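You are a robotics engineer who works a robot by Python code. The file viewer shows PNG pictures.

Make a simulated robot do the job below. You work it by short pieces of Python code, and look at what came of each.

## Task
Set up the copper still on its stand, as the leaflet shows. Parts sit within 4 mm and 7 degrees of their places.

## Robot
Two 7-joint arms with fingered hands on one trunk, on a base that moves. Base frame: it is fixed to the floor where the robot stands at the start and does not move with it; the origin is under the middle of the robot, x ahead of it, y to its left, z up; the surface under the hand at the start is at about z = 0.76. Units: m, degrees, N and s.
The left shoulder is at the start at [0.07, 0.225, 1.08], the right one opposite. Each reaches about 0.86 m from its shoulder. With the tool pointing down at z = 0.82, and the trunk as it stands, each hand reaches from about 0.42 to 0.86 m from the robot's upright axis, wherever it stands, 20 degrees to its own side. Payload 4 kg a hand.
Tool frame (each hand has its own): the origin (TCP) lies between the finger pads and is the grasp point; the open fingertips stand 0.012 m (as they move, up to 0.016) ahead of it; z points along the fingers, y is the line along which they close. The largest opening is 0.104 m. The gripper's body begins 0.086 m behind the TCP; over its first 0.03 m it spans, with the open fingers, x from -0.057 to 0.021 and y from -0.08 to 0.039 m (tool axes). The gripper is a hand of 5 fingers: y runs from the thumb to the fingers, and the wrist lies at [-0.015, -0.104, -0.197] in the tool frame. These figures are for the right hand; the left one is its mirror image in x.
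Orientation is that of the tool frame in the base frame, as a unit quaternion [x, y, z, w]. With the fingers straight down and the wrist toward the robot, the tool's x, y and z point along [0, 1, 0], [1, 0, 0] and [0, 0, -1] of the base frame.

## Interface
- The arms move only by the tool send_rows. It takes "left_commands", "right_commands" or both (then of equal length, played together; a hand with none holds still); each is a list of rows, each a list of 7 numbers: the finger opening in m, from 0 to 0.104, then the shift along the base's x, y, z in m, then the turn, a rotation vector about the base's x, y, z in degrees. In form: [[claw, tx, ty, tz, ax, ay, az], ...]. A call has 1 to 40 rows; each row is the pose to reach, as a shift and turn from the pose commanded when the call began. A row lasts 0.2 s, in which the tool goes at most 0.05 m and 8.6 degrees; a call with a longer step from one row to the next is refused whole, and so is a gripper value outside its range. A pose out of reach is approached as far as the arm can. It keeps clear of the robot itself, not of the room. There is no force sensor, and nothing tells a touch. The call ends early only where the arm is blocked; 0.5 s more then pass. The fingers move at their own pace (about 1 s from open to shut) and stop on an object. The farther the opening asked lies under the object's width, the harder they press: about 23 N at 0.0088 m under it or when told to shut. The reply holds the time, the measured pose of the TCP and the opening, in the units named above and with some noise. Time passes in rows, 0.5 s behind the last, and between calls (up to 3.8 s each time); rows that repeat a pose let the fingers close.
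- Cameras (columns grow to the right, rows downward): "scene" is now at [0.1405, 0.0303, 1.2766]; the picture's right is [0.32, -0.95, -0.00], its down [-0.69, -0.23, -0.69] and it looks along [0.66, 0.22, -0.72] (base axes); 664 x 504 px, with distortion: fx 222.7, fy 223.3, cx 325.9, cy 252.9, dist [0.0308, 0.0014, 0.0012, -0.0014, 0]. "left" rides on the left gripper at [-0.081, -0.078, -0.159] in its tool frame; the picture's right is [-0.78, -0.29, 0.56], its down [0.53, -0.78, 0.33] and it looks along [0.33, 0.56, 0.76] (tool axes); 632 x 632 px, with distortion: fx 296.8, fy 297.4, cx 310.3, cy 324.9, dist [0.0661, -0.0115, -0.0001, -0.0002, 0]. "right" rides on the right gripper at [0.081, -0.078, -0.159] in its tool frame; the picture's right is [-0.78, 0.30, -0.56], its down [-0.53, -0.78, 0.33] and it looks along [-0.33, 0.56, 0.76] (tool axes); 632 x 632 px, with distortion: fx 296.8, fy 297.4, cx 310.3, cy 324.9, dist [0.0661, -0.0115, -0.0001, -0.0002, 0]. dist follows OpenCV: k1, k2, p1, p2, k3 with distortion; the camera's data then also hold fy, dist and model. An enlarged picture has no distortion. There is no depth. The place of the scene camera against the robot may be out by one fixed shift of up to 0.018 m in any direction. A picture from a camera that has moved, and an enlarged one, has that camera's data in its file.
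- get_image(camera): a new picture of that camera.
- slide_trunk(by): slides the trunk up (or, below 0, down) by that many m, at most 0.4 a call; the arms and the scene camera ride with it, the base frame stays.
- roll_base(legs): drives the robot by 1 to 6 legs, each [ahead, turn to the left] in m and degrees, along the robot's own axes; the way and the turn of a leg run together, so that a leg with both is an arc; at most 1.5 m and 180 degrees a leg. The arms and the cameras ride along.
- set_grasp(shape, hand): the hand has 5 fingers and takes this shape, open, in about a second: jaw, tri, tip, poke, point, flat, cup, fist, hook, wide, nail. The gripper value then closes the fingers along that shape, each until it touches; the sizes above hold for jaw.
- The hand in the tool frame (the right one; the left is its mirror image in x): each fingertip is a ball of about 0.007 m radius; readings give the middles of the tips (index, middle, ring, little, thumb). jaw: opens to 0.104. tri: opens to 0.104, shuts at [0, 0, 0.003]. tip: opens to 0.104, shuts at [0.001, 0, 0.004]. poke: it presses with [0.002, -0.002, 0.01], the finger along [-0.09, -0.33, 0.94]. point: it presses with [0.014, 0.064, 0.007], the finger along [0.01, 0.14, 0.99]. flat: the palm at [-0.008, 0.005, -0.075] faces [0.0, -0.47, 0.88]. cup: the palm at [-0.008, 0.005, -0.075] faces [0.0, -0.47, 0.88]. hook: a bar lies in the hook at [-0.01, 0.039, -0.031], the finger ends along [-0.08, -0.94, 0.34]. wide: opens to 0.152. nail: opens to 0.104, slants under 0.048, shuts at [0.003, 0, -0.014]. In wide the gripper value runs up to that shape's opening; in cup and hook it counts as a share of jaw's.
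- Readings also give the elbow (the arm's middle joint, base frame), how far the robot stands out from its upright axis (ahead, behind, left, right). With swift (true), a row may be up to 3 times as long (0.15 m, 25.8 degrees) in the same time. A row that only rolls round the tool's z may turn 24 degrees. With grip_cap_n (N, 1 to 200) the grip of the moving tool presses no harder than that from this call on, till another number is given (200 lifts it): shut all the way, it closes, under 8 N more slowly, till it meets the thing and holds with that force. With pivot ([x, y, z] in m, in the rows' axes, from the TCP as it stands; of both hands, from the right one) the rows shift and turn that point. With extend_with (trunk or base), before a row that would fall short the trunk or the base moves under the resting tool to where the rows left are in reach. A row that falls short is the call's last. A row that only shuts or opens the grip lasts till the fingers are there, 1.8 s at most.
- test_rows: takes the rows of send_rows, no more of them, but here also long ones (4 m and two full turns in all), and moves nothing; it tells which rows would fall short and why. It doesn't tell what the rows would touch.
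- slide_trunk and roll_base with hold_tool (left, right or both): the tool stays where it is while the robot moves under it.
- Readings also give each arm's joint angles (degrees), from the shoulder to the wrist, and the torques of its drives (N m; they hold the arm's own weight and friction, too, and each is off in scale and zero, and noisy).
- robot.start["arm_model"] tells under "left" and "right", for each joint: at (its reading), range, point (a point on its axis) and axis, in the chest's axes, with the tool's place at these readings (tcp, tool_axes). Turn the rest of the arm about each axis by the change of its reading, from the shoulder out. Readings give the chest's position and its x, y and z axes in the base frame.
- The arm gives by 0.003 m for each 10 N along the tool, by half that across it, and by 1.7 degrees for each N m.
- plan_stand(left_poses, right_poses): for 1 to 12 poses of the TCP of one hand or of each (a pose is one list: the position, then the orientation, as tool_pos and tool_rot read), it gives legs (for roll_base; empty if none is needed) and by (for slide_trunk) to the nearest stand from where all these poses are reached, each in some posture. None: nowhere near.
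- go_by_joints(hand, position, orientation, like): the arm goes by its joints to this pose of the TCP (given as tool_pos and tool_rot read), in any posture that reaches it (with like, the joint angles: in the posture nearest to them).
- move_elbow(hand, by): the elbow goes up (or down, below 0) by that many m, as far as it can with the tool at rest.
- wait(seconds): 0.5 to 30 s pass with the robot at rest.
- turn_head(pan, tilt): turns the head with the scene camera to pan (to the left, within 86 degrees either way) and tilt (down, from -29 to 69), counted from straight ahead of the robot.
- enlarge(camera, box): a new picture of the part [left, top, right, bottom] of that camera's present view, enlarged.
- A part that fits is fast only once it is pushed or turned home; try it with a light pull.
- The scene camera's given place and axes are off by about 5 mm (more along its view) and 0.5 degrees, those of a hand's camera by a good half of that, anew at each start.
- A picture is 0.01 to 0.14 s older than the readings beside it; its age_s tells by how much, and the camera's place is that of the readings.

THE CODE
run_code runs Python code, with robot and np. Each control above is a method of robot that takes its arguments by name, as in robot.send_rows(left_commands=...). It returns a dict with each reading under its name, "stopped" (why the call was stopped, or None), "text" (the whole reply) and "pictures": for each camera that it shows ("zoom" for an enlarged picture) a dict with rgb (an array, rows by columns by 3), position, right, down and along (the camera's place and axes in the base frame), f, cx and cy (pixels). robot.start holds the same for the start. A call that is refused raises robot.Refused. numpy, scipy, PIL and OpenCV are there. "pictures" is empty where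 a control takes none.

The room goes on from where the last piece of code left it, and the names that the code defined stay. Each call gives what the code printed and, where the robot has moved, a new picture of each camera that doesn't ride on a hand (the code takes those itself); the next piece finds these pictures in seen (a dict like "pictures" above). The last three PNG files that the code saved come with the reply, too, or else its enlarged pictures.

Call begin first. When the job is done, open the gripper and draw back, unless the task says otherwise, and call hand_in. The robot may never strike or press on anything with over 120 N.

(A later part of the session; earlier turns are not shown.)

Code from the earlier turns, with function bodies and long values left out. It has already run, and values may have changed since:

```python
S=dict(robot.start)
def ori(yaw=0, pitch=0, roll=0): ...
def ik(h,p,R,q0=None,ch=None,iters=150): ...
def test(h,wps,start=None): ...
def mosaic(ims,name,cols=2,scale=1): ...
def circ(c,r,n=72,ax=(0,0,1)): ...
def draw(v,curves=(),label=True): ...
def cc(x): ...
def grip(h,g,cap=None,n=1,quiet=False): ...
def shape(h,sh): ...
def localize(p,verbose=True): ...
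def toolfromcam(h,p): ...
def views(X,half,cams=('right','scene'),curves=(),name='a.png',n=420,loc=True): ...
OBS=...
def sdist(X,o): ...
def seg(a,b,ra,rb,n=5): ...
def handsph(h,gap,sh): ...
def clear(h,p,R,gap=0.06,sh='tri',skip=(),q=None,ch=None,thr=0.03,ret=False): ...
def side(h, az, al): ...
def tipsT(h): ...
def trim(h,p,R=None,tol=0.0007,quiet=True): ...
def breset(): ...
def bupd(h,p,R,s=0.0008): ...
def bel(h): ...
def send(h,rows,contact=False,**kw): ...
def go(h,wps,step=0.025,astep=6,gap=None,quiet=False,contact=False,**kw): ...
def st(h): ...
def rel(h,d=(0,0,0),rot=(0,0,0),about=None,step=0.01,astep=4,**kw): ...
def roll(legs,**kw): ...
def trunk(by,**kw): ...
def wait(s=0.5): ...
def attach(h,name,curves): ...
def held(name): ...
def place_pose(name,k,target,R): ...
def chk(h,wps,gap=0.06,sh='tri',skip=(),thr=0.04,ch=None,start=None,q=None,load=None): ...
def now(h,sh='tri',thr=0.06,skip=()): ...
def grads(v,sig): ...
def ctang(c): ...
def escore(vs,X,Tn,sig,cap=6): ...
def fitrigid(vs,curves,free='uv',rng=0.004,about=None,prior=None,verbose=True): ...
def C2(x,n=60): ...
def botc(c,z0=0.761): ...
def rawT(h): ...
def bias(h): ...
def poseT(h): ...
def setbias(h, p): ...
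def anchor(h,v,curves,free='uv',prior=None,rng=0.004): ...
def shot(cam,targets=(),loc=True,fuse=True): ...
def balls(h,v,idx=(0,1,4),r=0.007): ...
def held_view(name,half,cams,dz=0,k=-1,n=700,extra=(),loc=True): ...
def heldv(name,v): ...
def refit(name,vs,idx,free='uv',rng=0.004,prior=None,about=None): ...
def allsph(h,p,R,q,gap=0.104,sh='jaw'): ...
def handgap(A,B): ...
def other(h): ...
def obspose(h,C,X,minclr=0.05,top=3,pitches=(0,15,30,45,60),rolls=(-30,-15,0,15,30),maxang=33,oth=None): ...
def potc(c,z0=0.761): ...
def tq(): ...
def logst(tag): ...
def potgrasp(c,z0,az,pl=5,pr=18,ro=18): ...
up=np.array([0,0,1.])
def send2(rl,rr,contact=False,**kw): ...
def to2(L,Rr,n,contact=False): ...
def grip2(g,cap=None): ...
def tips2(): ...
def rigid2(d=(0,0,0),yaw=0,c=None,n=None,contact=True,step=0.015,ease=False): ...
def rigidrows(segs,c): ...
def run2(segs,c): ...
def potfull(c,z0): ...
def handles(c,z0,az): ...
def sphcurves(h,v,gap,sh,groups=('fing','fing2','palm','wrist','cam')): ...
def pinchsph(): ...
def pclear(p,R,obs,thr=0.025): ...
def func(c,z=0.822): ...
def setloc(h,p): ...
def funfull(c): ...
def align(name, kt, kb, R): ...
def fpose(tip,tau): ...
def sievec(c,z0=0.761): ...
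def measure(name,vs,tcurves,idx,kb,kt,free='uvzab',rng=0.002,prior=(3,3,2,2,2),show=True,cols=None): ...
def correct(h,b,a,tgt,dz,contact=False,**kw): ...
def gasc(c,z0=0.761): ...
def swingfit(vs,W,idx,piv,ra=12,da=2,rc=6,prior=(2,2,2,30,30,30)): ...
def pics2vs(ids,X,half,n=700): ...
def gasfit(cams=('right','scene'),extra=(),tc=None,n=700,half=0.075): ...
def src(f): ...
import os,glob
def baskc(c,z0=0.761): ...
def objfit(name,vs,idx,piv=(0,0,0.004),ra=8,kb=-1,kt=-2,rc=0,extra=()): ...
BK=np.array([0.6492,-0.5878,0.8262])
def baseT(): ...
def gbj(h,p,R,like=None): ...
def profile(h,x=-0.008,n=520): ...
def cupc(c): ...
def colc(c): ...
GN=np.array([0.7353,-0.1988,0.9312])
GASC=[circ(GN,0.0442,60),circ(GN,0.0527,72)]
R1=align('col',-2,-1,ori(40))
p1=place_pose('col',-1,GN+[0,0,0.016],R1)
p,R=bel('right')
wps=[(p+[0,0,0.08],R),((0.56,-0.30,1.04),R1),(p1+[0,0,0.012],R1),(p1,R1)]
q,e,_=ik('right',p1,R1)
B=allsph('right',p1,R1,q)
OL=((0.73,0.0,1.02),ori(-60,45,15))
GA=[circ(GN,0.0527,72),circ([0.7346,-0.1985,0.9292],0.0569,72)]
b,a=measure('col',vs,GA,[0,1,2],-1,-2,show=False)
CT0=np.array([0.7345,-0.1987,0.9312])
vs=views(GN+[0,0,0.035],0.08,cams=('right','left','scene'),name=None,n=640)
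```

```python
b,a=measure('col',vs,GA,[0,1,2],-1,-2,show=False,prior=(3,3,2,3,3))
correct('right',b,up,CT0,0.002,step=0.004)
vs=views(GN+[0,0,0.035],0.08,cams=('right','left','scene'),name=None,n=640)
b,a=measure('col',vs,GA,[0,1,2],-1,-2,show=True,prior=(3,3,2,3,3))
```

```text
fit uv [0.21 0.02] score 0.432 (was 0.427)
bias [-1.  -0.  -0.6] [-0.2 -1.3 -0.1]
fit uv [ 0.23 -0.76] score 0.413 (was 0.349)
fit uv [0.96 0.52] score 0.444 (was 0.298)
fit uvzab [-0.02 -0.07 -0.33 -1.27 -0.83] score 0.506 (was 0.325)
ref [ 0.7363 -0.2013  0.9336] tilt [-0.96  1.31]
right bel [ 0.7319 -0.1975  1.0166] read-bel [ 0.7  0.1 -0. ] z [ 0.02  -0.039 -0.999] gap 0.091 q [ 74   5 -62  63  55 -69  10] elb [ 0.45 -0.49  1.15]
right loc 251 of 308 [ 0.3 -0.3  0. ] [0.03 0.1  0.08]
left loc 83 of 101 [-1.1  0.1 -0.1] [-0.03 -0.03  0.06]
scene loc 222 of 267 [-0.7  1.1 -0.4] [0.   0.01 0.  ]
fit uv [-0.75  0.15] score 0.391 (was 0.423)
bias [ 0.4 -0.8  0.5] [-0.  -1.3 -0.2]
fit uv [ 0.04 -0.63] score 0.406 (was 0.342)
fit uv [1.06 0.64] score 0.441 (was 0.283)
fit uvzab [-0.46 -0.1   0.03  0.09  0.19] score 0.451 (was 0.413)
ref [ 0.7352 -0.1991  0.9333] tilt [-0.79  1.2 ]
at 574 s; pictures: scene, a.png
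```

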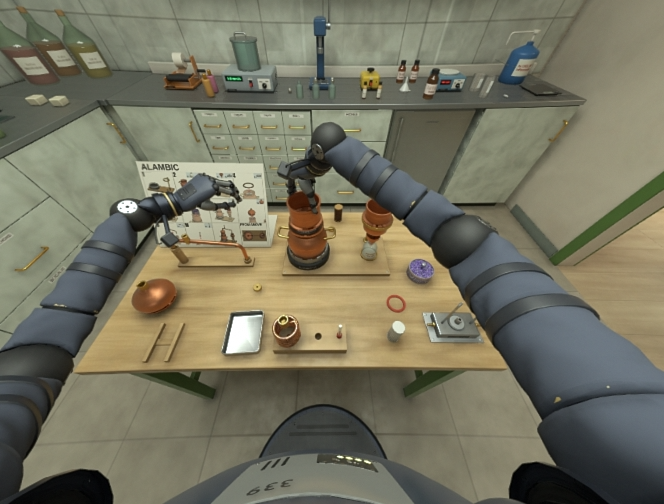

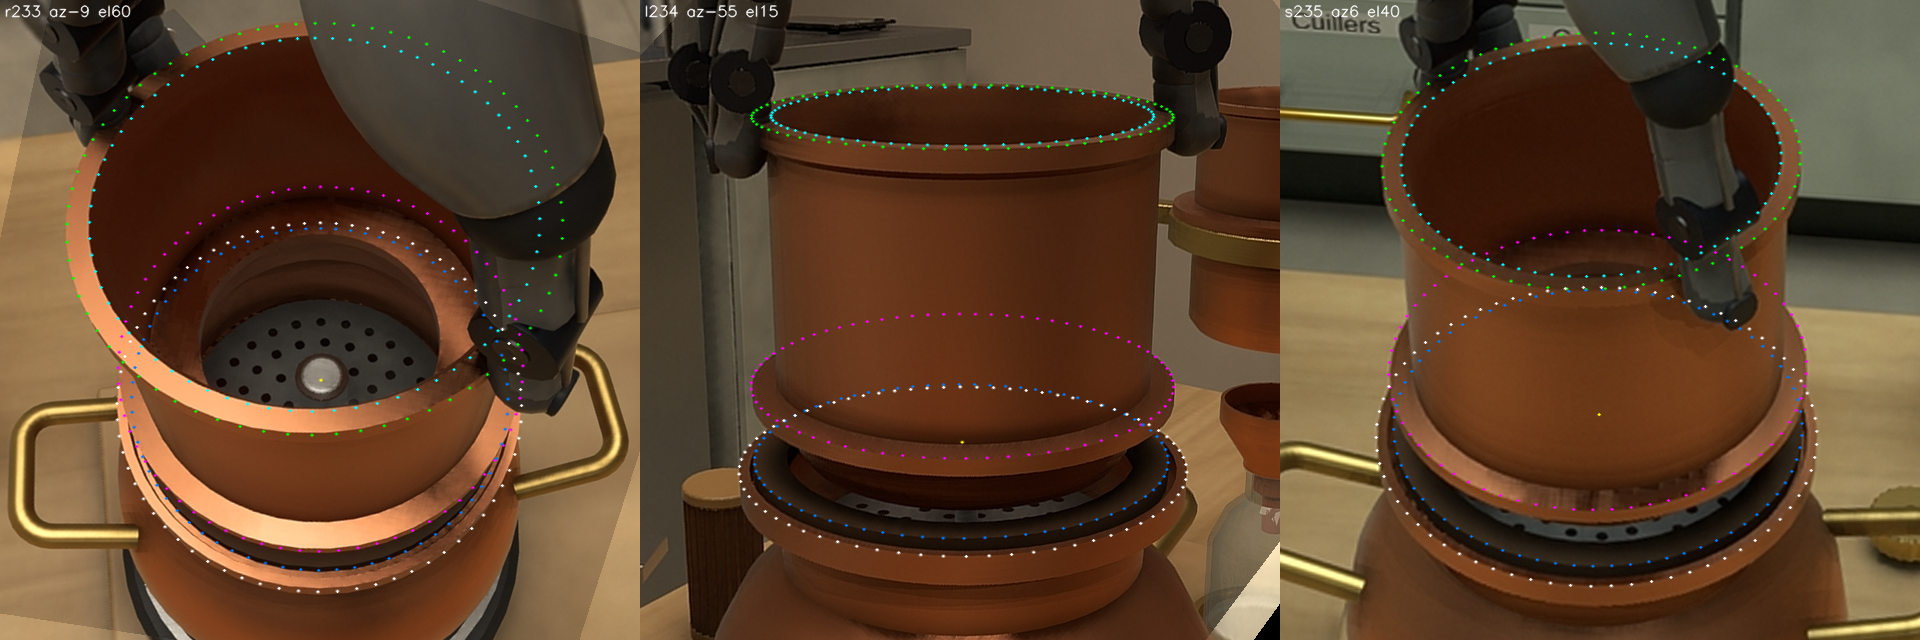

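```python
a2=a+up; a2/=np.linalg.norm(a2)
correct('right',b,a2,CT0,0.001,step=0.004); rel('right',(0,0,-0.011),step=0.003,contact=True)
vs=views(GN+[0,0,0.03],0.075,cams=('right','left','scene'),name=None,n=640)
b,a=measure('col',vs,GA[1:],[0,1,2],-1,-2,show=True,prior=(3,3,2,3,3))
```

```text
right bel [ 0.733  -0.1984  1.0155] read-bel [-0.8  0.4 -0.6] z [ 0.012 -0.029 -1.   ] gap 0.091 q [ 74   5 -62  63  55 -69  10] elb [ 0.45 -0.49  1.14]
right bel [ 0.733  -0.1984  1.0045] read-bel [-2.   0.3  0.6] z [ 0.012 -0.029 -1.   ] gap 0.091 q [ 73   5 -62  63  54 -68  10] elb [ 0.45 -0.49  1.14]
right loc 237 of 291 [-1.5  1.2  0.1] [ 0.02  0.07 -0.06]
left loc 83 of 102 [-0.8  0.1 -0. ] [-0.03  0.01  0.05]
scene loc 229 of 280 [-0.9  1.3 -0.6] [ 0.02  0.02 -0.  ]
fit uv [ 0.2  -0.09] score 0.453 (was 0.444)
bias [-0.8 -1.   0.9] [ 0.6  0.1 -0.2]
fit uv [ 0.16 -0.9 ] score 0.410 (was 0.272)
fit uv [1.11 0.58] score 0.510 (was 0.347)
fit uvzab [ 0.4   0.06  0.07 -0.34 -0.29] score 0.497 (was 0.425)
ref [ 0.7334 -0.1978  0.9214] tilt [-0.54  1.08]
at 575 s; pictures: scene, a.png
```

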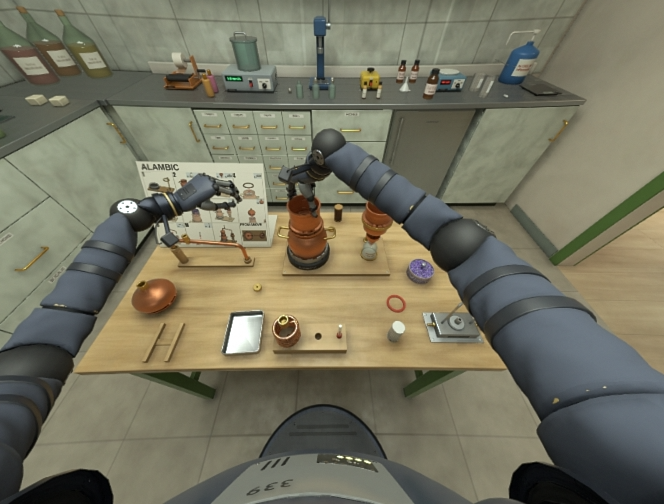

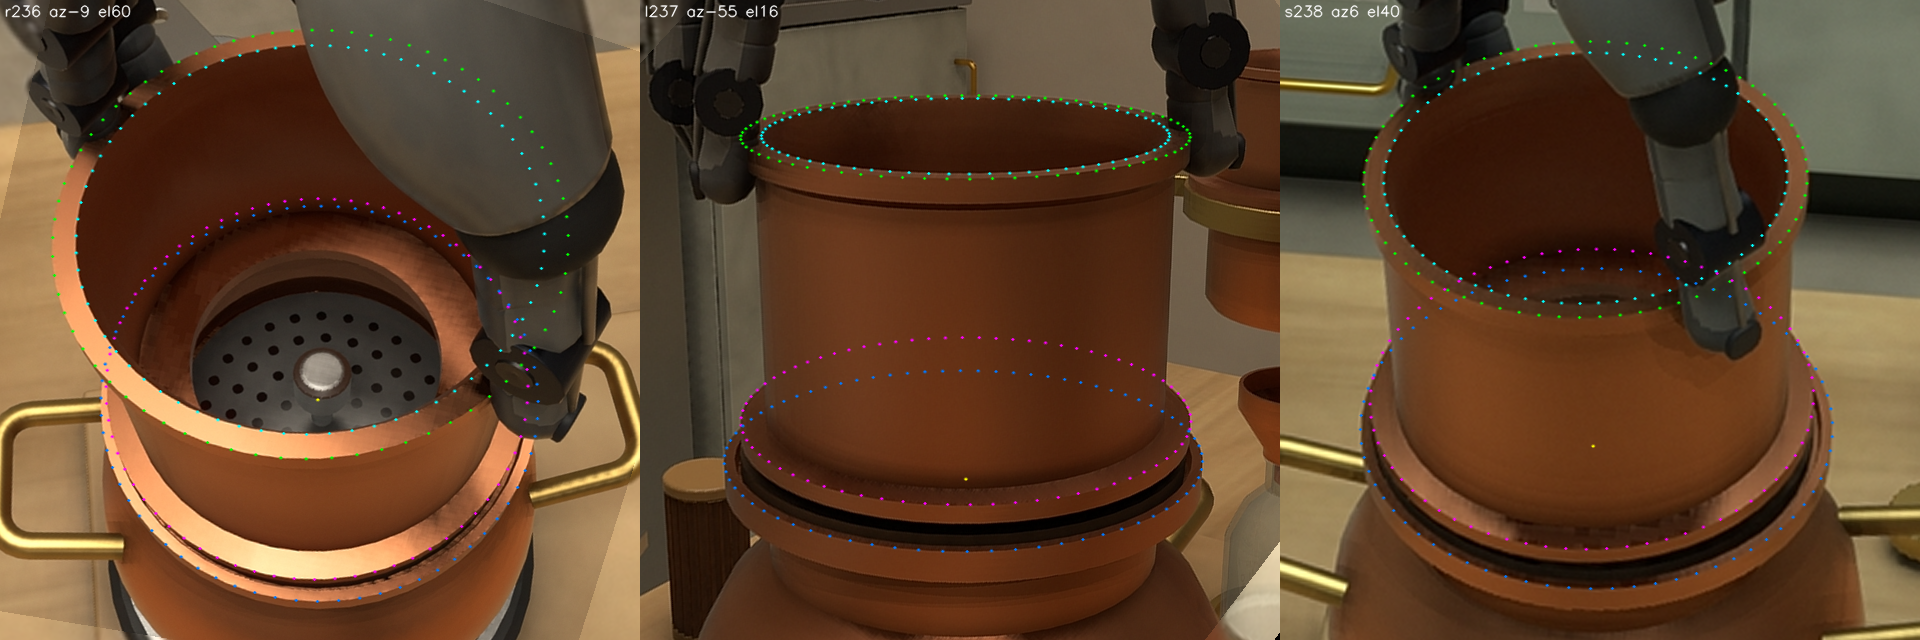

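```python
rel('right',(0.0005,-0.001,-0.0015),step=0.002,contact=True); rel('right',(0,0,-0.003),step=0.0015,contact=True)
v0=views(GN+[0,0,0.03],0.075,cams=('left',),name=None,n=640)
grip('right',0.096); grip('right',0.104)
rel('right',(0,0,0.012),step=0.003); rel('right',(0,0,0.03),step=0.01)
vs=views(GN+[0,0,0.03],0.075,cams=('right','left','scene'),name=None,n=640)
for v in vs: anchor('none',v,GA[1:],rng=0.002,prior=[2,2])
c0=np.array([0.734,-0.1985,0.917]); x,F=fitrigid(vs,colc(c0)[:3],'uvzab',0.002,prior=[3,3,3,3,3]); COLW=[F(c) for c in colc(c0)]; print(COLW[-2],COLW[-1])
mosaic([draw(v0[0])]+[draw(v,GA[1:]+COLW) for v in vs],'a.png',2)
```

```text
right bel [ 0.7319 -0.1979  1.0032] read-bel [ 0.   0.2 -0.3] z [ 0.01  -0.031 -0.999] gap 0.091 q [ 73   5 -62  63  54 -68  10] elb [ 0.45 -0.49  1.14]
right bel [ 0.7319 -0.1979  1.0002] read-bel [ 0.8 -0.4  1. ] z [ 0.01  -0.031 -0.999] gap 0.091 q [ 73   6 -62  63  54 -68  10] elb [ 0.45 -0.49  1.13]
left loc 85 of 103 [-0.8 -0.1  0.1] [-0.06 -0.01  0.02]
gap 0.0936 [[0.0081, 0.0551, 0.0037], [-0.0085, 0.0562, 0.0039], [-0.0252, -0.006, -0.0607], [-0.0359, -0.0072, -0.0678], [-0.0005, -0.0572, 0.0022]]
gap 0.1035 [[0.0081, 0.0583, 0.0025], [-0.0093, 0.0595, 0.0042], [-0.0246, -0.0074, -0.056], [-0.0355, -0.0077, -0.0621], [0.0001, -0.0606, 0.0023]]
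right bel [ 0.7319 -0.1981  1.0121] read-bel [ 0.4 -0.7 -0.6] z [ 0.01  -0.03  -0.999] gap 0.1035 q [ 74   6 -63  63  56 -68  10] elb [ 0.45 -0.49  1.14]
right bel [ 0.7319 -0.1981  1.042 ] read-bel [-0.1  0.  -0.2] z [ 0.011 -0.03  -0.999] gap 0.1035 q [ 77   5 -62  63  57 -71  10] elb [ 0.45 -0.49  1.16]
right loc 230 of 302 [ 0.2  0.  -0.4] [ 0.05 -0.02 -0.03]
left loc 81 of 102 [-0.9 -0.2 -0. ] [-0.07 -0.02  0.04]
scene loc 226 of 277 [-0.7  1.1 -0.4] [ 0.01  0.01 -0.  ]
fit uv [ 0.18 -0.06] score 0.427 (was 0.418)
fit uv [ 0.3  -0.91] score 0.412 (was 0.281)
fit uv [1.4 0.5] score 0.487 (was 0.319)
fit uvzab [-0.74  0.95  0.27  0.03 -0.02] score 0.552 (was 0.381)
[[ 0.7332 -0.1976  1.0021]] [[ 0.7333 -0.1975  0.9173]]
at 581 s; pictures: scene, a.png
```

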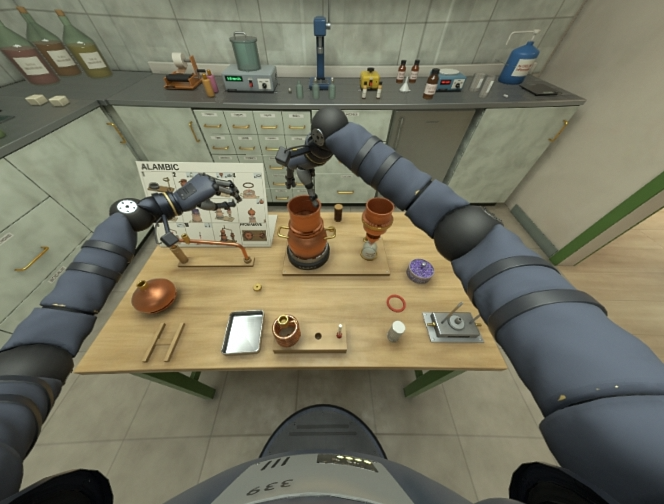

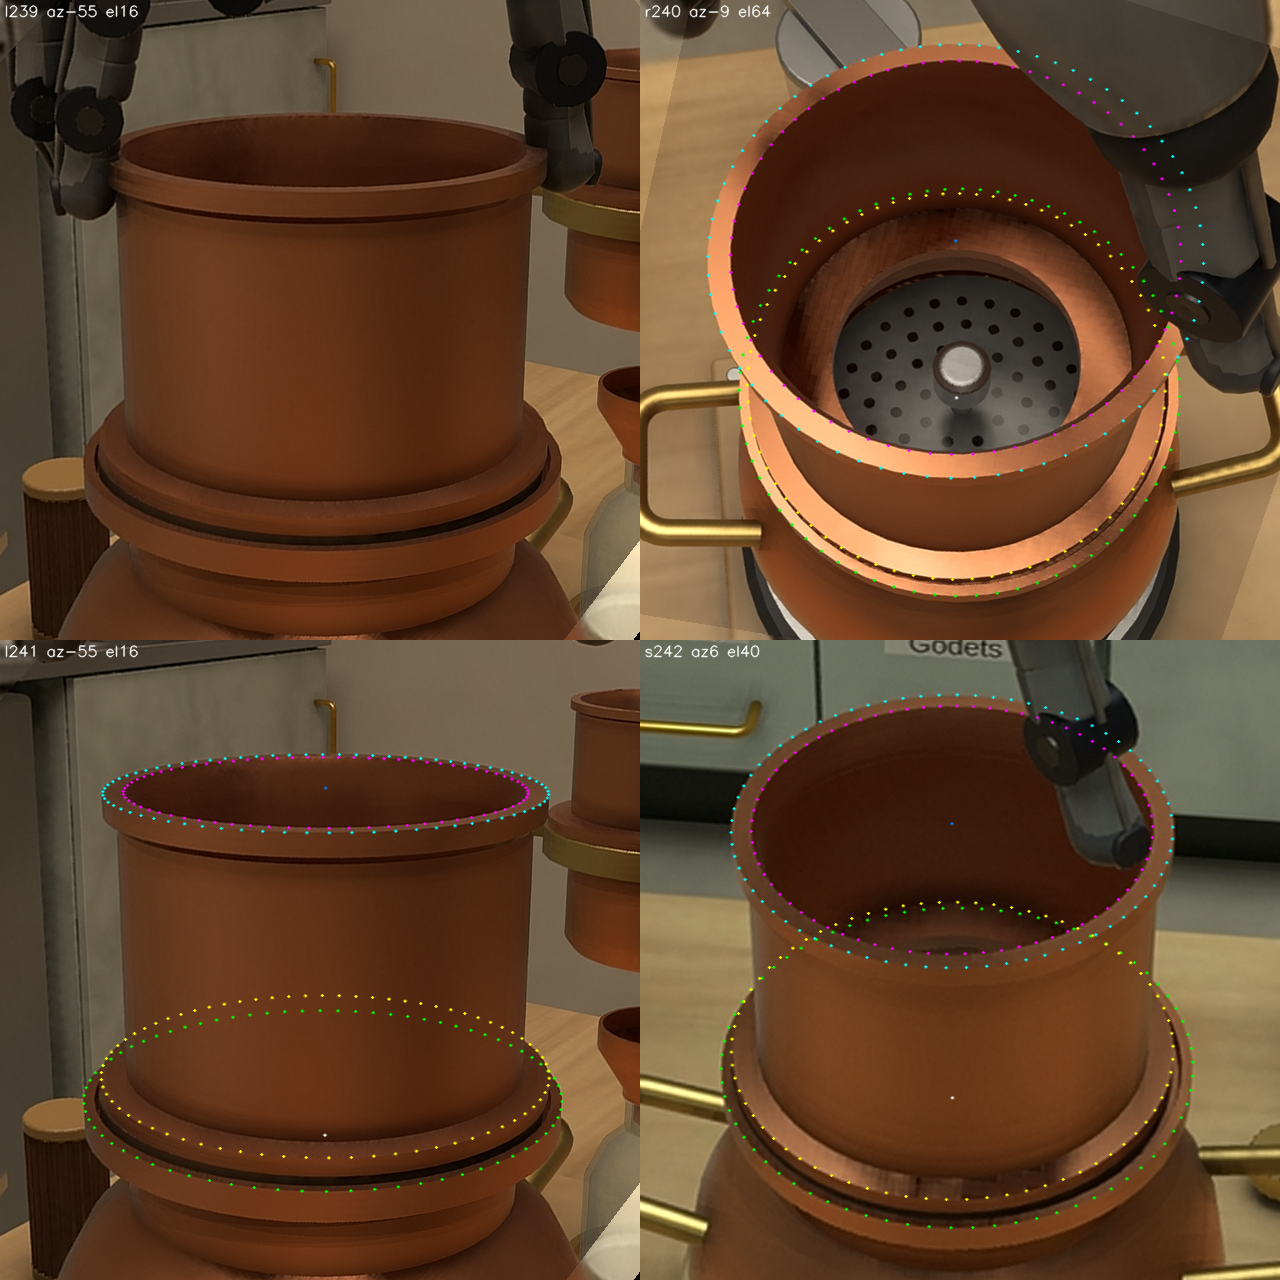

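```python
COL=np.array([0.7333,-0.1976,0.9173]); OBS['col']=(0.7333,-0.1976,0.053,0.93,1.003); OBS.pop('knob')
p,R=bel('right'); Rb=ori(35); pb=BK+[0,0,-0.0065]-Rb@[0,0,0.004]
wps=[(p+[0,0,0.02],R),((0.60,-0.36,1.07),Rb),((0.62,-0.57,1.02),Rb),(pb+[0,0,0.04],Rb),(pb,Rb)]
chk('right',wps,0.1,'tri',skip=('basket',),thr=0.05); print(test('right',wps)[:60])
go('right',wps[:1],step=0.02); go('right',[w+(0.04,) for w in wps[1:4]],step=0.03); grip('right',0.04,cap=10)
vs=views(BK+[0,0,-0.02],0.06,cams=('right','scene'),name=None,n=700)
anchor('right',vs[0],baskc(BK)[:2],rng=0.003)
mosaic([draw(v,baskc(BK)) for v in vs],'a.png',2)
```

```text
rows 24 ik err 0.0000 q [ 45.  56. -59.  79.  83. -43. -24.] [(41, 'cup', 'fing2', 11), (48, 'col', 'fing2', 0), (49, 'cup', 'fing', 13)]
every row is in reach
right fingertips at the last pose, as 
right bel [ 0.7319 -0.198   1.062 ] read-bel [-0.7 -0.7  0.2] z [ 0.011 -0.03  -1.   ] gap 0.1035 q [ 79   5 -61  62  58 -73  10] elb [ 0.46 -0.49  1.17]
right bel [ 0.6479 -0.5876  0.8643] read-bel [-0.8  0.1  0.4] z [ 0.    -0.002 -1.   ] gap 0.0404 q [ 44  57 -50  84  79 -50 -21] elb [ 0.27 -0.75  1.09]
gap 0.0404 [[0.0091, 0.0276, 0.0035], [-0.0089, 0.0275, 0.0039], [-0.0242, -0.0063, -0.0553], [-0.0355, -0.0077, -0.0621], [0.0002, -0.0279, 0.0029]]
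right loc 23 of 31 [ 1.1 -0.1 -0.2] [ 0.06  0.01 -0.05]
scene loc 214 of 270 [-0.9  0.8 -0.5] [0.01 0.   0.  ]
fit uv [ 0.22 -1.96] score 0.609 (was 0.274)
bias [1.  2.6 0. ] [ 1.7  1.5 -0.5]
at 587 s; pictures: scene, a.png
```

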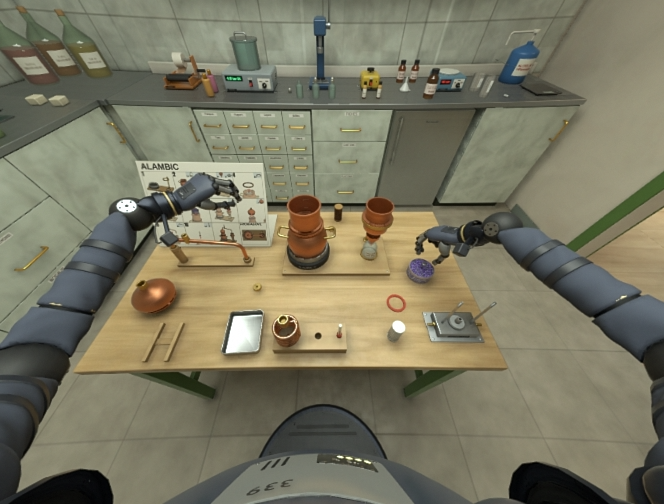

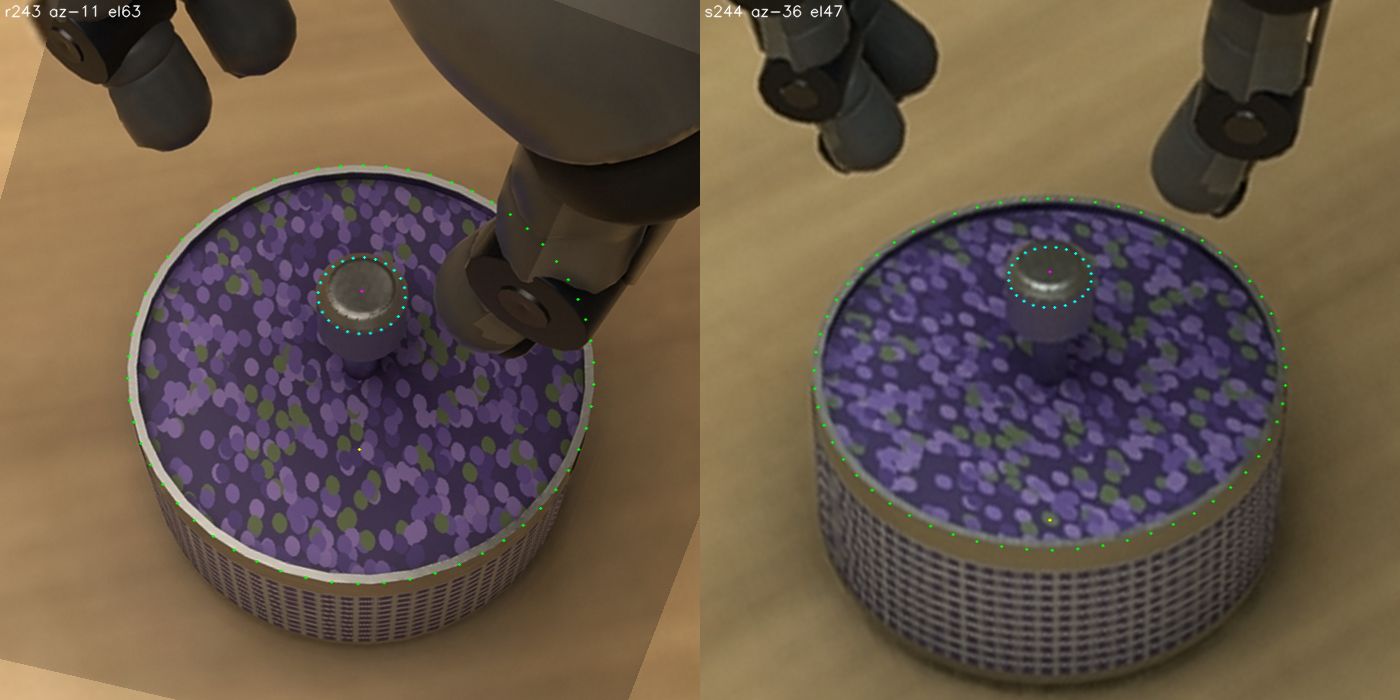

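```python
pb=BK+[0,0,-0.006]-Rb@[0,0.0005,0.004]
go('right',[(pb+[0,0,0.012],Rb)],step=0.014,contact=True); go('right',[(pb,Rb)],step=0.006,contact=True)
grip('right',0.02,cap=10); grip('right',0.0,cap=10)
attach('right','bask',baskc(BK,BK[2]-0.0648))
rel('right',(0,0,0.02),step=0.006)
vs=views(BK+[0,0,0],0.06,cams=('right','scene'),name=None,n=700)
b,a=objfit('bask',vs,[0,1])
R1=align('bask',-2,-1,ori(40)); p1=place_pose('bask',-1,COL+[0,0,0.0848+0.012],R1); print(p1)
p,R=bel('right')
wps=[((0.63,-0.58,0.95),R),((0.61,-0.50,1.09),R1),((0.64,-0.30,1.10),R1),(p1+[0,0,0.012],R1),(p1,R1)]
chk('right',wps,0.01,'tri',skip=('basket',),load='bask',thr=0.05); print(test('right',wps)[:60])
print(handgap(allsph('left',*bel('left'),S['left_joint angles']),allsph('right',p1,R1,ik('right',p1,R1)[0])))
```

```text
right bel [ 0.6488 -0.5881  0.8362] read-bel [ 2.5  1.2 -0.5] z [-0.  0. -1.] gap 0.0404 q [ 41  55 -51  81  79 -48 -23] elb [ 0.27 -0.74  1.08]
right bel [ 0.6488 -0.5881  0.8242] read-bel [ 1.3  0.1 -0.5] z [-0.  0. -1.] gap 0.0404 q [ 41  54 -51  79  79 -47 -24] elb [ 0.27 -0.74  1.08]
gap 0.0201 [[0.0087, 0.0172, 0.004], [-0.0093, 0.0169, 0.0038], [-0.0252, -0.0069, -0.056], [-0.0355, -0.0077, -0.0621], [0.0001, -0.0178, 0.0035]]
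gap 0.0072 [[0.0088, 0.0086, 0.0042], [-0.0093, 0.0107, 0.0035], [-0.0252, -0.0069, -0.056], [-0.0355, -0.0077, -0.0621], [0.0002, -0.0137, 0.0033]]
right bel [ 0.6495 -0.5884  0.8441] read-bel [ 2.3 -0.9 -0.2] z [ 0.    -0.001 -1.   ] gap 0.0068 q [ 42  55 -50  81  79 -49 -22] elb [ 0.28 -0.74  1.09]
right loc 22 of 35 [ 0.4 -1.8 -0.2] [ 0.01  0.02 -0.03]
scene loc 220 of 266 [-0.9  1.1 -0.3] [0.01 0.01 0.01]
swing score 0.410 pivot shift [0.8 1.4 0.8]
593.1 bottom [ 0.6478 -0.5871  0.7816] tilt [ 3.6 -1.5] top in tool [ 0.4  2.1 -2.7] gap 0.0068
[ 0.7321 -0.1993  1.0761]
rows 23 ik err 0.0000 q [ 87.  10. -76.  66.  68. -64.  16.] [(11, 'col', 'LOAD', 22), (47, 'table', 'LOAD', 0)]
every row is in reach
right fingertips at the last pose, as 
0.10258529256265325
at 593 s; pictures: scene, a.png
```

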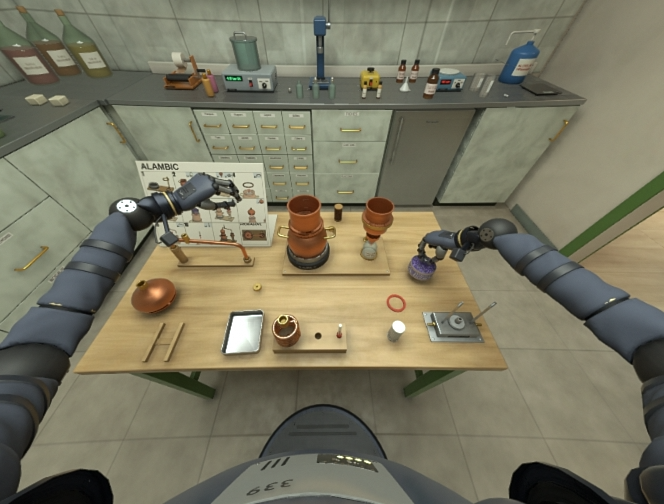

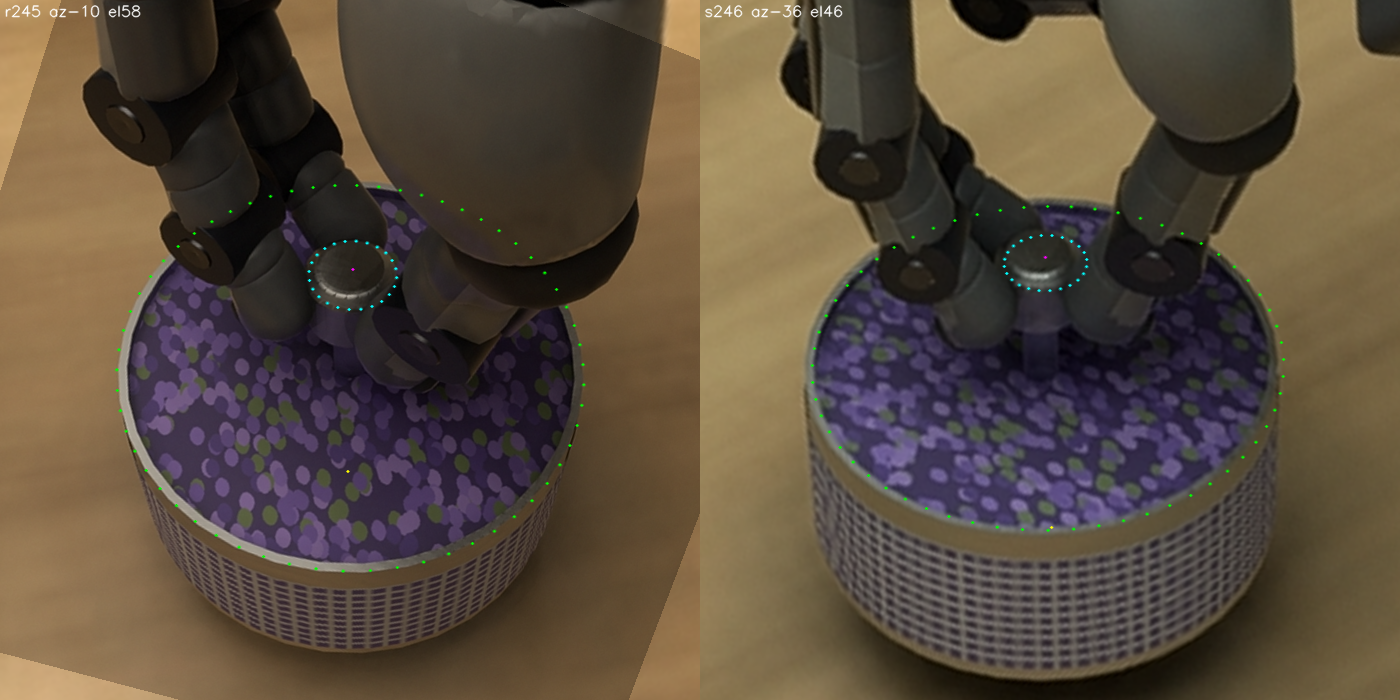

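```python
R1=ori(40); p1=place_pose('bask',-1,COL+[0,0,0.0848+0.012],R1)
wps=[((0.63,-0.58,0.95),R),((0.61,-0.50,1.09),R1),((0.64,-0.30,1.10),R1),(p1+[0,0,0.012],R1),(p1,R1)]
go('right',wps[:4],step=0.02) and go('right',wps[4:],step=0.006)
OBS.pop('basket'); COLC=colc(COL)[:2]
rel('left',(0,0.005,0.05),step=0.025)
vs=views(COL+[0,0,0.115],0.07,cams=('right','left','scene'),name=None,n=640)
for v in vs: anchor('right' if v['cam']=='right' else 'none',v,COLC,rng=0.003,prior=[3,3])
b,a=objfit('bask',vs,[0,1],extra=COLC)
```

```text
right bel [ 0.7354 -0.2002  1.0876] read-bel [-0.4  0.3 -0.2] z [-0.    -0.003 -1.   ] gap 0.0074 q [ 81   5 -60  61  61 -74   9] elb [ 0.46 -0.49  1.18]
right bel [ 0.7367 -0.201   1.0756] read-bel [ 0.9 -0.5 -0.6] z [-0.001  0.004 -1.   ] gap 0.0077 q [ 80   5 -60  61  60 -73   8] elb [ 0.46 -0.49  1.18]
left bel [0.7292 0.0048 1.0703] read-bel [ 0.   0.3 -0.7] z [ 0.568 -0.459 -0.683] gap 0.0089 q [ 39  46 -22  82 112 -45 -67] elb [0.3  0.2  1.05]
right loc 243 of 296 [-0.1 -0.6  0. ] [-0.    0.04 -0.09]
left loc 84 of 107 [-0.6  1.6 -0.3] [ 0.02 -0.01  0.06]
scene loc 233 of 274 [-0.7  1.  -0.6] [0.02 0.   0.01]
fit uv [0.27 0.19] score 0.511 (was 0.498)
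bias [-0.8 -0.3 -0.6] [-0.5 -0.2  0.8]
fit uv [-0.07 -0.52] score 0.568 (was 0.529)
fit uv [1.02 0.17] score 0.486 (was 0.321)
swing score 0.433 pivot shift [-0.2 -0.3 -0.7]
601.9 bottom [ 0.7358 -0.1984  1.0134] tilt [ 1.7 -1.9] top in tool [ 0.4  1.6 -2.1] gap 0.0077
at 602 s; pictures: scene, a.png
```

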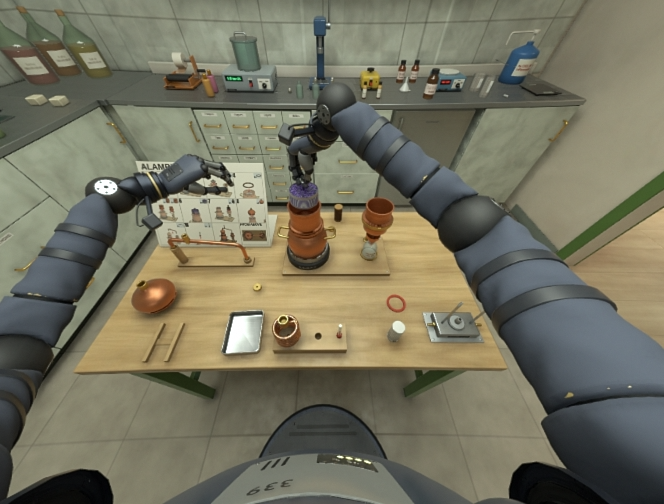

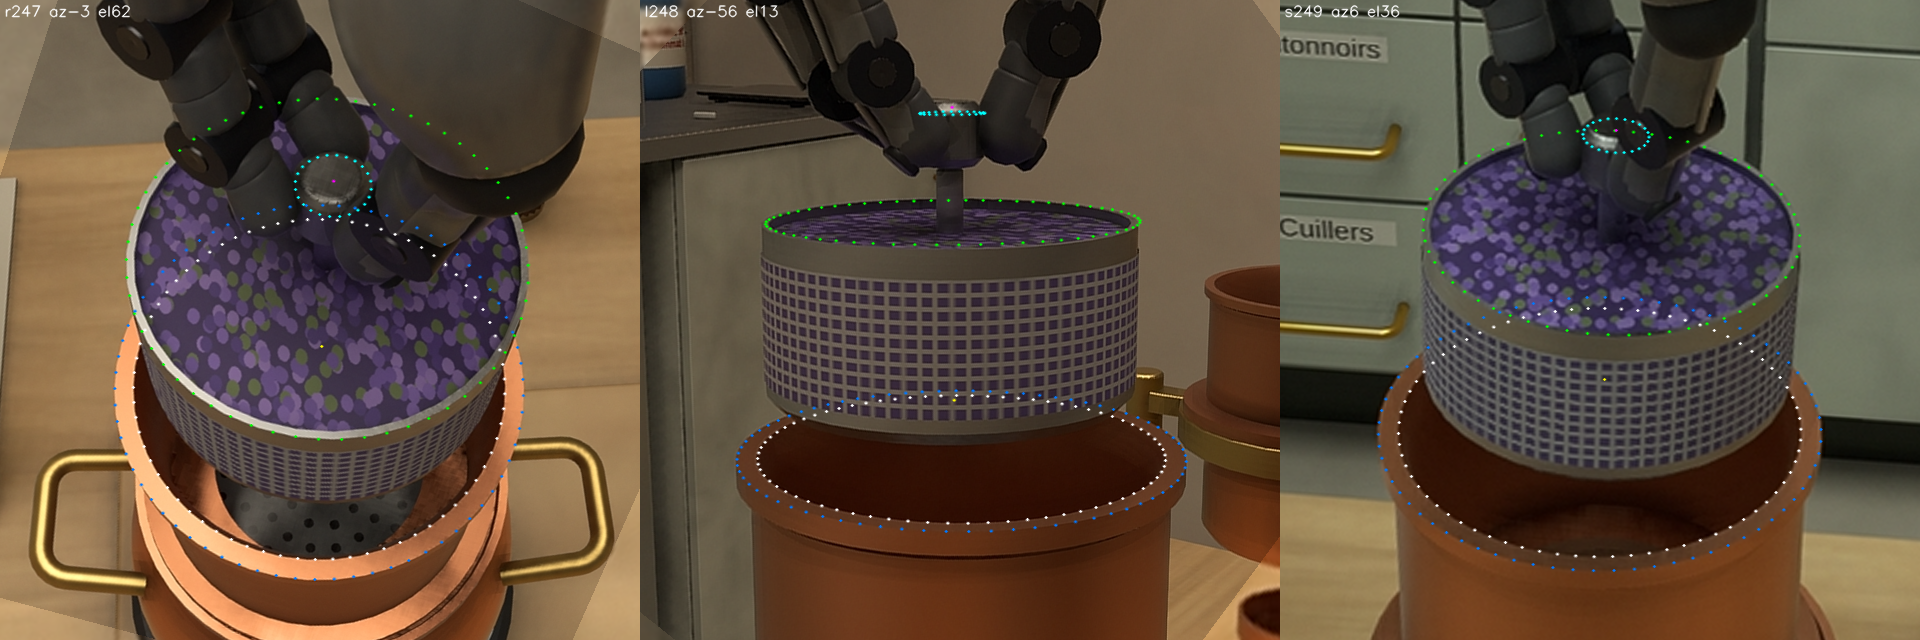

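```python
BL=np.array([0.7335,-0.198,0.9387])
a2=0.75*a+0.25*up; a2/=np.linalg.norm(a2)
correct('right',b,a2,BL,0.070,step=0.004)
vs=views(COL+[0,0,0.11],0.07,cams=('right','left','scene'),name=None,n=500)
for v in vs: anchor('right' if v['cam']=='right' else 'none',v,COLC,rng=0.003,prior=[3,3])
b,a=objfit('bask',vs,[0,1],extra=COLC,ra=4); os.replace('a.png','b.png')
if np.linalg.norm((b-BL)[:2])<0.003 and a[2]>0.998:
    correct('right',b,up,BL,0.060,step=0.004); rel('right',(0,0,-0.05),step=0.007,contact=True)
    vs=views(COL+[0,0,0.08],0.065,cams=('right','left','scene'),name=None,n=640)
    for v in vs: anchor('right' if v['cam']=='right' else 'none',v,COLC,rng=0.003,prior=[3,3])
    mosaic([draw(v,heldv('bask',v)+COLC) for v in vs],'a.png',3)
```

```text
right bel [ 0.733  -0.1999  1.0713] read-bel [-0.5 -0.2 -0.4] z [ 0.019 -0.02  -1.   ] gap 0.0077 q [ 81   6 -62  63  60 -72  10] elb [ 0.46 -0.49  1.18]
right loc 249 of 295 [ 0.4 -0.1 -0.4] [ 0.01 -0.08  0.  ]
left loc 84 of 116 [-1.   1.1  0.3] [ 0.   -0.04  0.07]
scene loc 233 of 275 [-0.8  1.1 -0.4] [0.01 0.02 0.  ]
fit uv [-0.02 -0.09] score 0.490 (was 0.488)
bias [ 0.1  0.1 -0.1] [ 0.   0.1 -0. ]
fit uv [ 0.01 -0.54] score 0.554 (was 0.511)
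fit uv [0.96 0.17] score 0.508 (was 0.416)
swing score 0.470 pivot shift [ 0.6 -0.3 -0.7]
602.8 bottom [ 0.7343 -0.1985  1.0074] tilt [ 0.2 -0.2] top in tool [-0.2  1.8 -1.4] gap 0.0077
right bel [ 0.7323 -0.1993  1.0621] read-bel [ 0.  -0.1  0.1] z [ 0.016 -0.02  -1.   ] gap 0.0077 q [ 80   6 -63  63  60 -72  11] elb [ 0.46 -0.5   1.17]
right bel [ 0.7323 -0.1993  1.0121] read-bel [ 0.1 -0.1  0.6] z [ 0.016 -0.02  -1.   ] gap 0.0077 q [ 75   7 -64  64  57 -68  11] elb [ 0.45 -0.5   1.15]
right loc 260 of 324 [-0.5 -0.2  1. ] [ 0.05 -0.05 -0.07]
left loc 102 of 126 [-0.7  0.7  0.1] [ 0.   -0.04  0.06]
scene loc 230 of 282 [-0.9  1.1 -0.3] [0.01 0.01 0.  ]
fit uv [0.09 0.11] score 0.495 (was 0.482)
bias [0.4 0.8 1.1] [-1.  -0.2  0.3]
fit uv [ 0.16 -0.61] score 0.561 (was 0.496)
fit uv [0.79 0.25] score 0.527 (was 0.411)
at 606 s; pictures: scene, b.png, a.png
```

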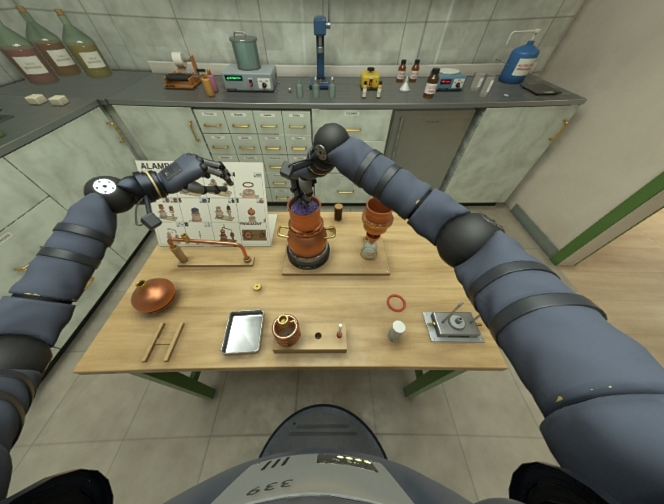

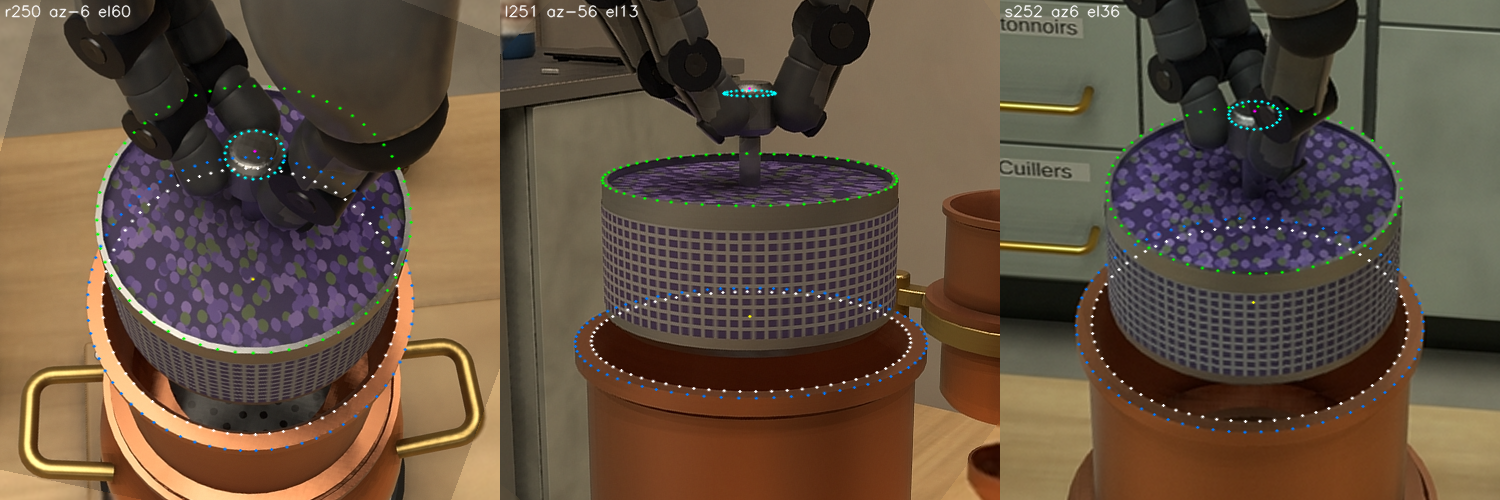

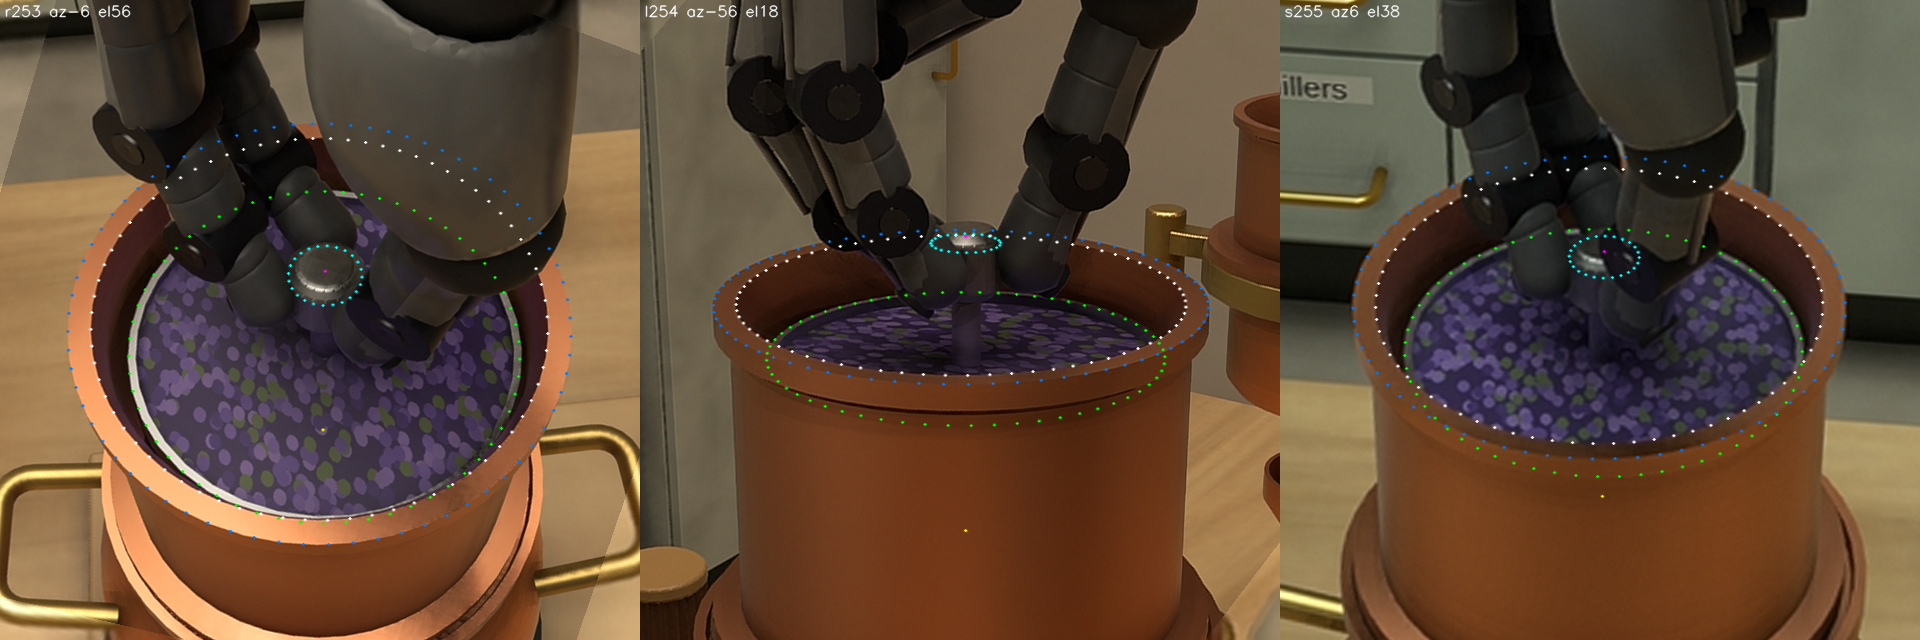

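```python
rel('right',(0.0003,0.0005,-0.007),step=0.0035,contact=True); rel('right',(0,0,-0.0035),step=0.0018,contact=True)
v0=views(COL+[0,0,0.08],0.065,cams=('left',),name=None,n=640)
grip('right',0.018); grip('right',0.026)
rel('right',(0,0,0.015),step=0.005); rel('right',(0,0,0.03),step=0.012)
vs=views(COL+[0,0,0.075],0.065,cams=('right','left','scene'),name=None,n=640)
for v in vs: anchor('none',v,COLC,rng=0.003,prior=[3,3])
x,F=fitrigid(vs,baskc(BL,BL[2])[:2],'uvzab',0.002,prior=[3,3,3,3,3]); BW=[F(c) for c in baskc(BL,BL[2])]; print(BW[-2],BW[-1])
mosaic([draw(v0[0])]+[draw(v,BW+COLC) for v in vs],'a.png',2)
```

```text
right bel [ 0.7317 -0.1992  1.0061] read-bel [1.3 0.8 1.4] z [ 0.016 -0.021 -1.   ] gap 0.0077 q [ 74   6 -64  63  57 -67  10] elb [ 0.45 -0.49  1.14]
right bel [ 0.7317 -0.1992  1.0026] read-bel [-0.2  0.6  2.8] z [ 0.016 -0.021 -1.   ] gap 0.0081 q [ 74   7 -64  64  56 -67  11] elb [ 0.45 -0.5   1.14]
left loc 102 of 124 [-0.9  0.6  0.1] [ 0.03 -0.08  0.08]
gap 0.0192 [[0.0092, 0.0151, 0.0029], [-0.0094, 0.0155, 0.0026], [-0.0252, -0.0062, -0.0607], [-0.0361, -0.0076, -0.0671], [-0.0006, -0.0175, 0.0024]]
gap 0.0259 [[0.0091, 0.0206, 0.0042], [-0.0092, 0.0199, 0.005], [-0.0247, -0.0073, -0.0549], [-0.0358, -0.0073, -0.0621], [0.0006, -0.0216, 0.003]]
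right bel [ 0.7317 -0.1992  1.0178] read-bel [-0.2 -0.1  1. ] z [ 0.017 -0.02  -1.   ] gap 0.0267 q [ 75   7 -64  64  57 -68  11] elb [ 0.45 -0.5   1.15]
right bel [ 0.7314 -0.1992  1.0477] read-bel [-0.9  0.3 -0.7] z [ 0.017 -0.02  -1.   ] gap 0.0267 q [ 78   6 -62  64  58 -71  11] elb [ 0.46 -0.5   1.16]
right loc 255 of 301 [ 0.2  0.2 -0.6] [ 0.04 -0.02 -0.08]
left loc 98 of 125 [-0.8  0.4  0.1] [ 0.01 -0.09  0.09]
scene loc 232 of 280 [-1.   1.  -0.3] [ 0.01  0.02 -0.  ]
fit uv [ 0.02 -0.01] score 0.625 (was 0.624)
fit uv [ 0.35 -0.84] score 0.670 (was 0.533)
fit uv [0.63 0.07] score 0.587 (was 0.512)
fit uvzab [ 1.97 -0.85  0.58  0.14  0.78] score 0.311 (was 0.197)
[[ 0.7357 -0.1989  1.0041]] [[ 0.7348 -0.1987  0.9393]]
at 612 s; pictures: scene, a.png
```

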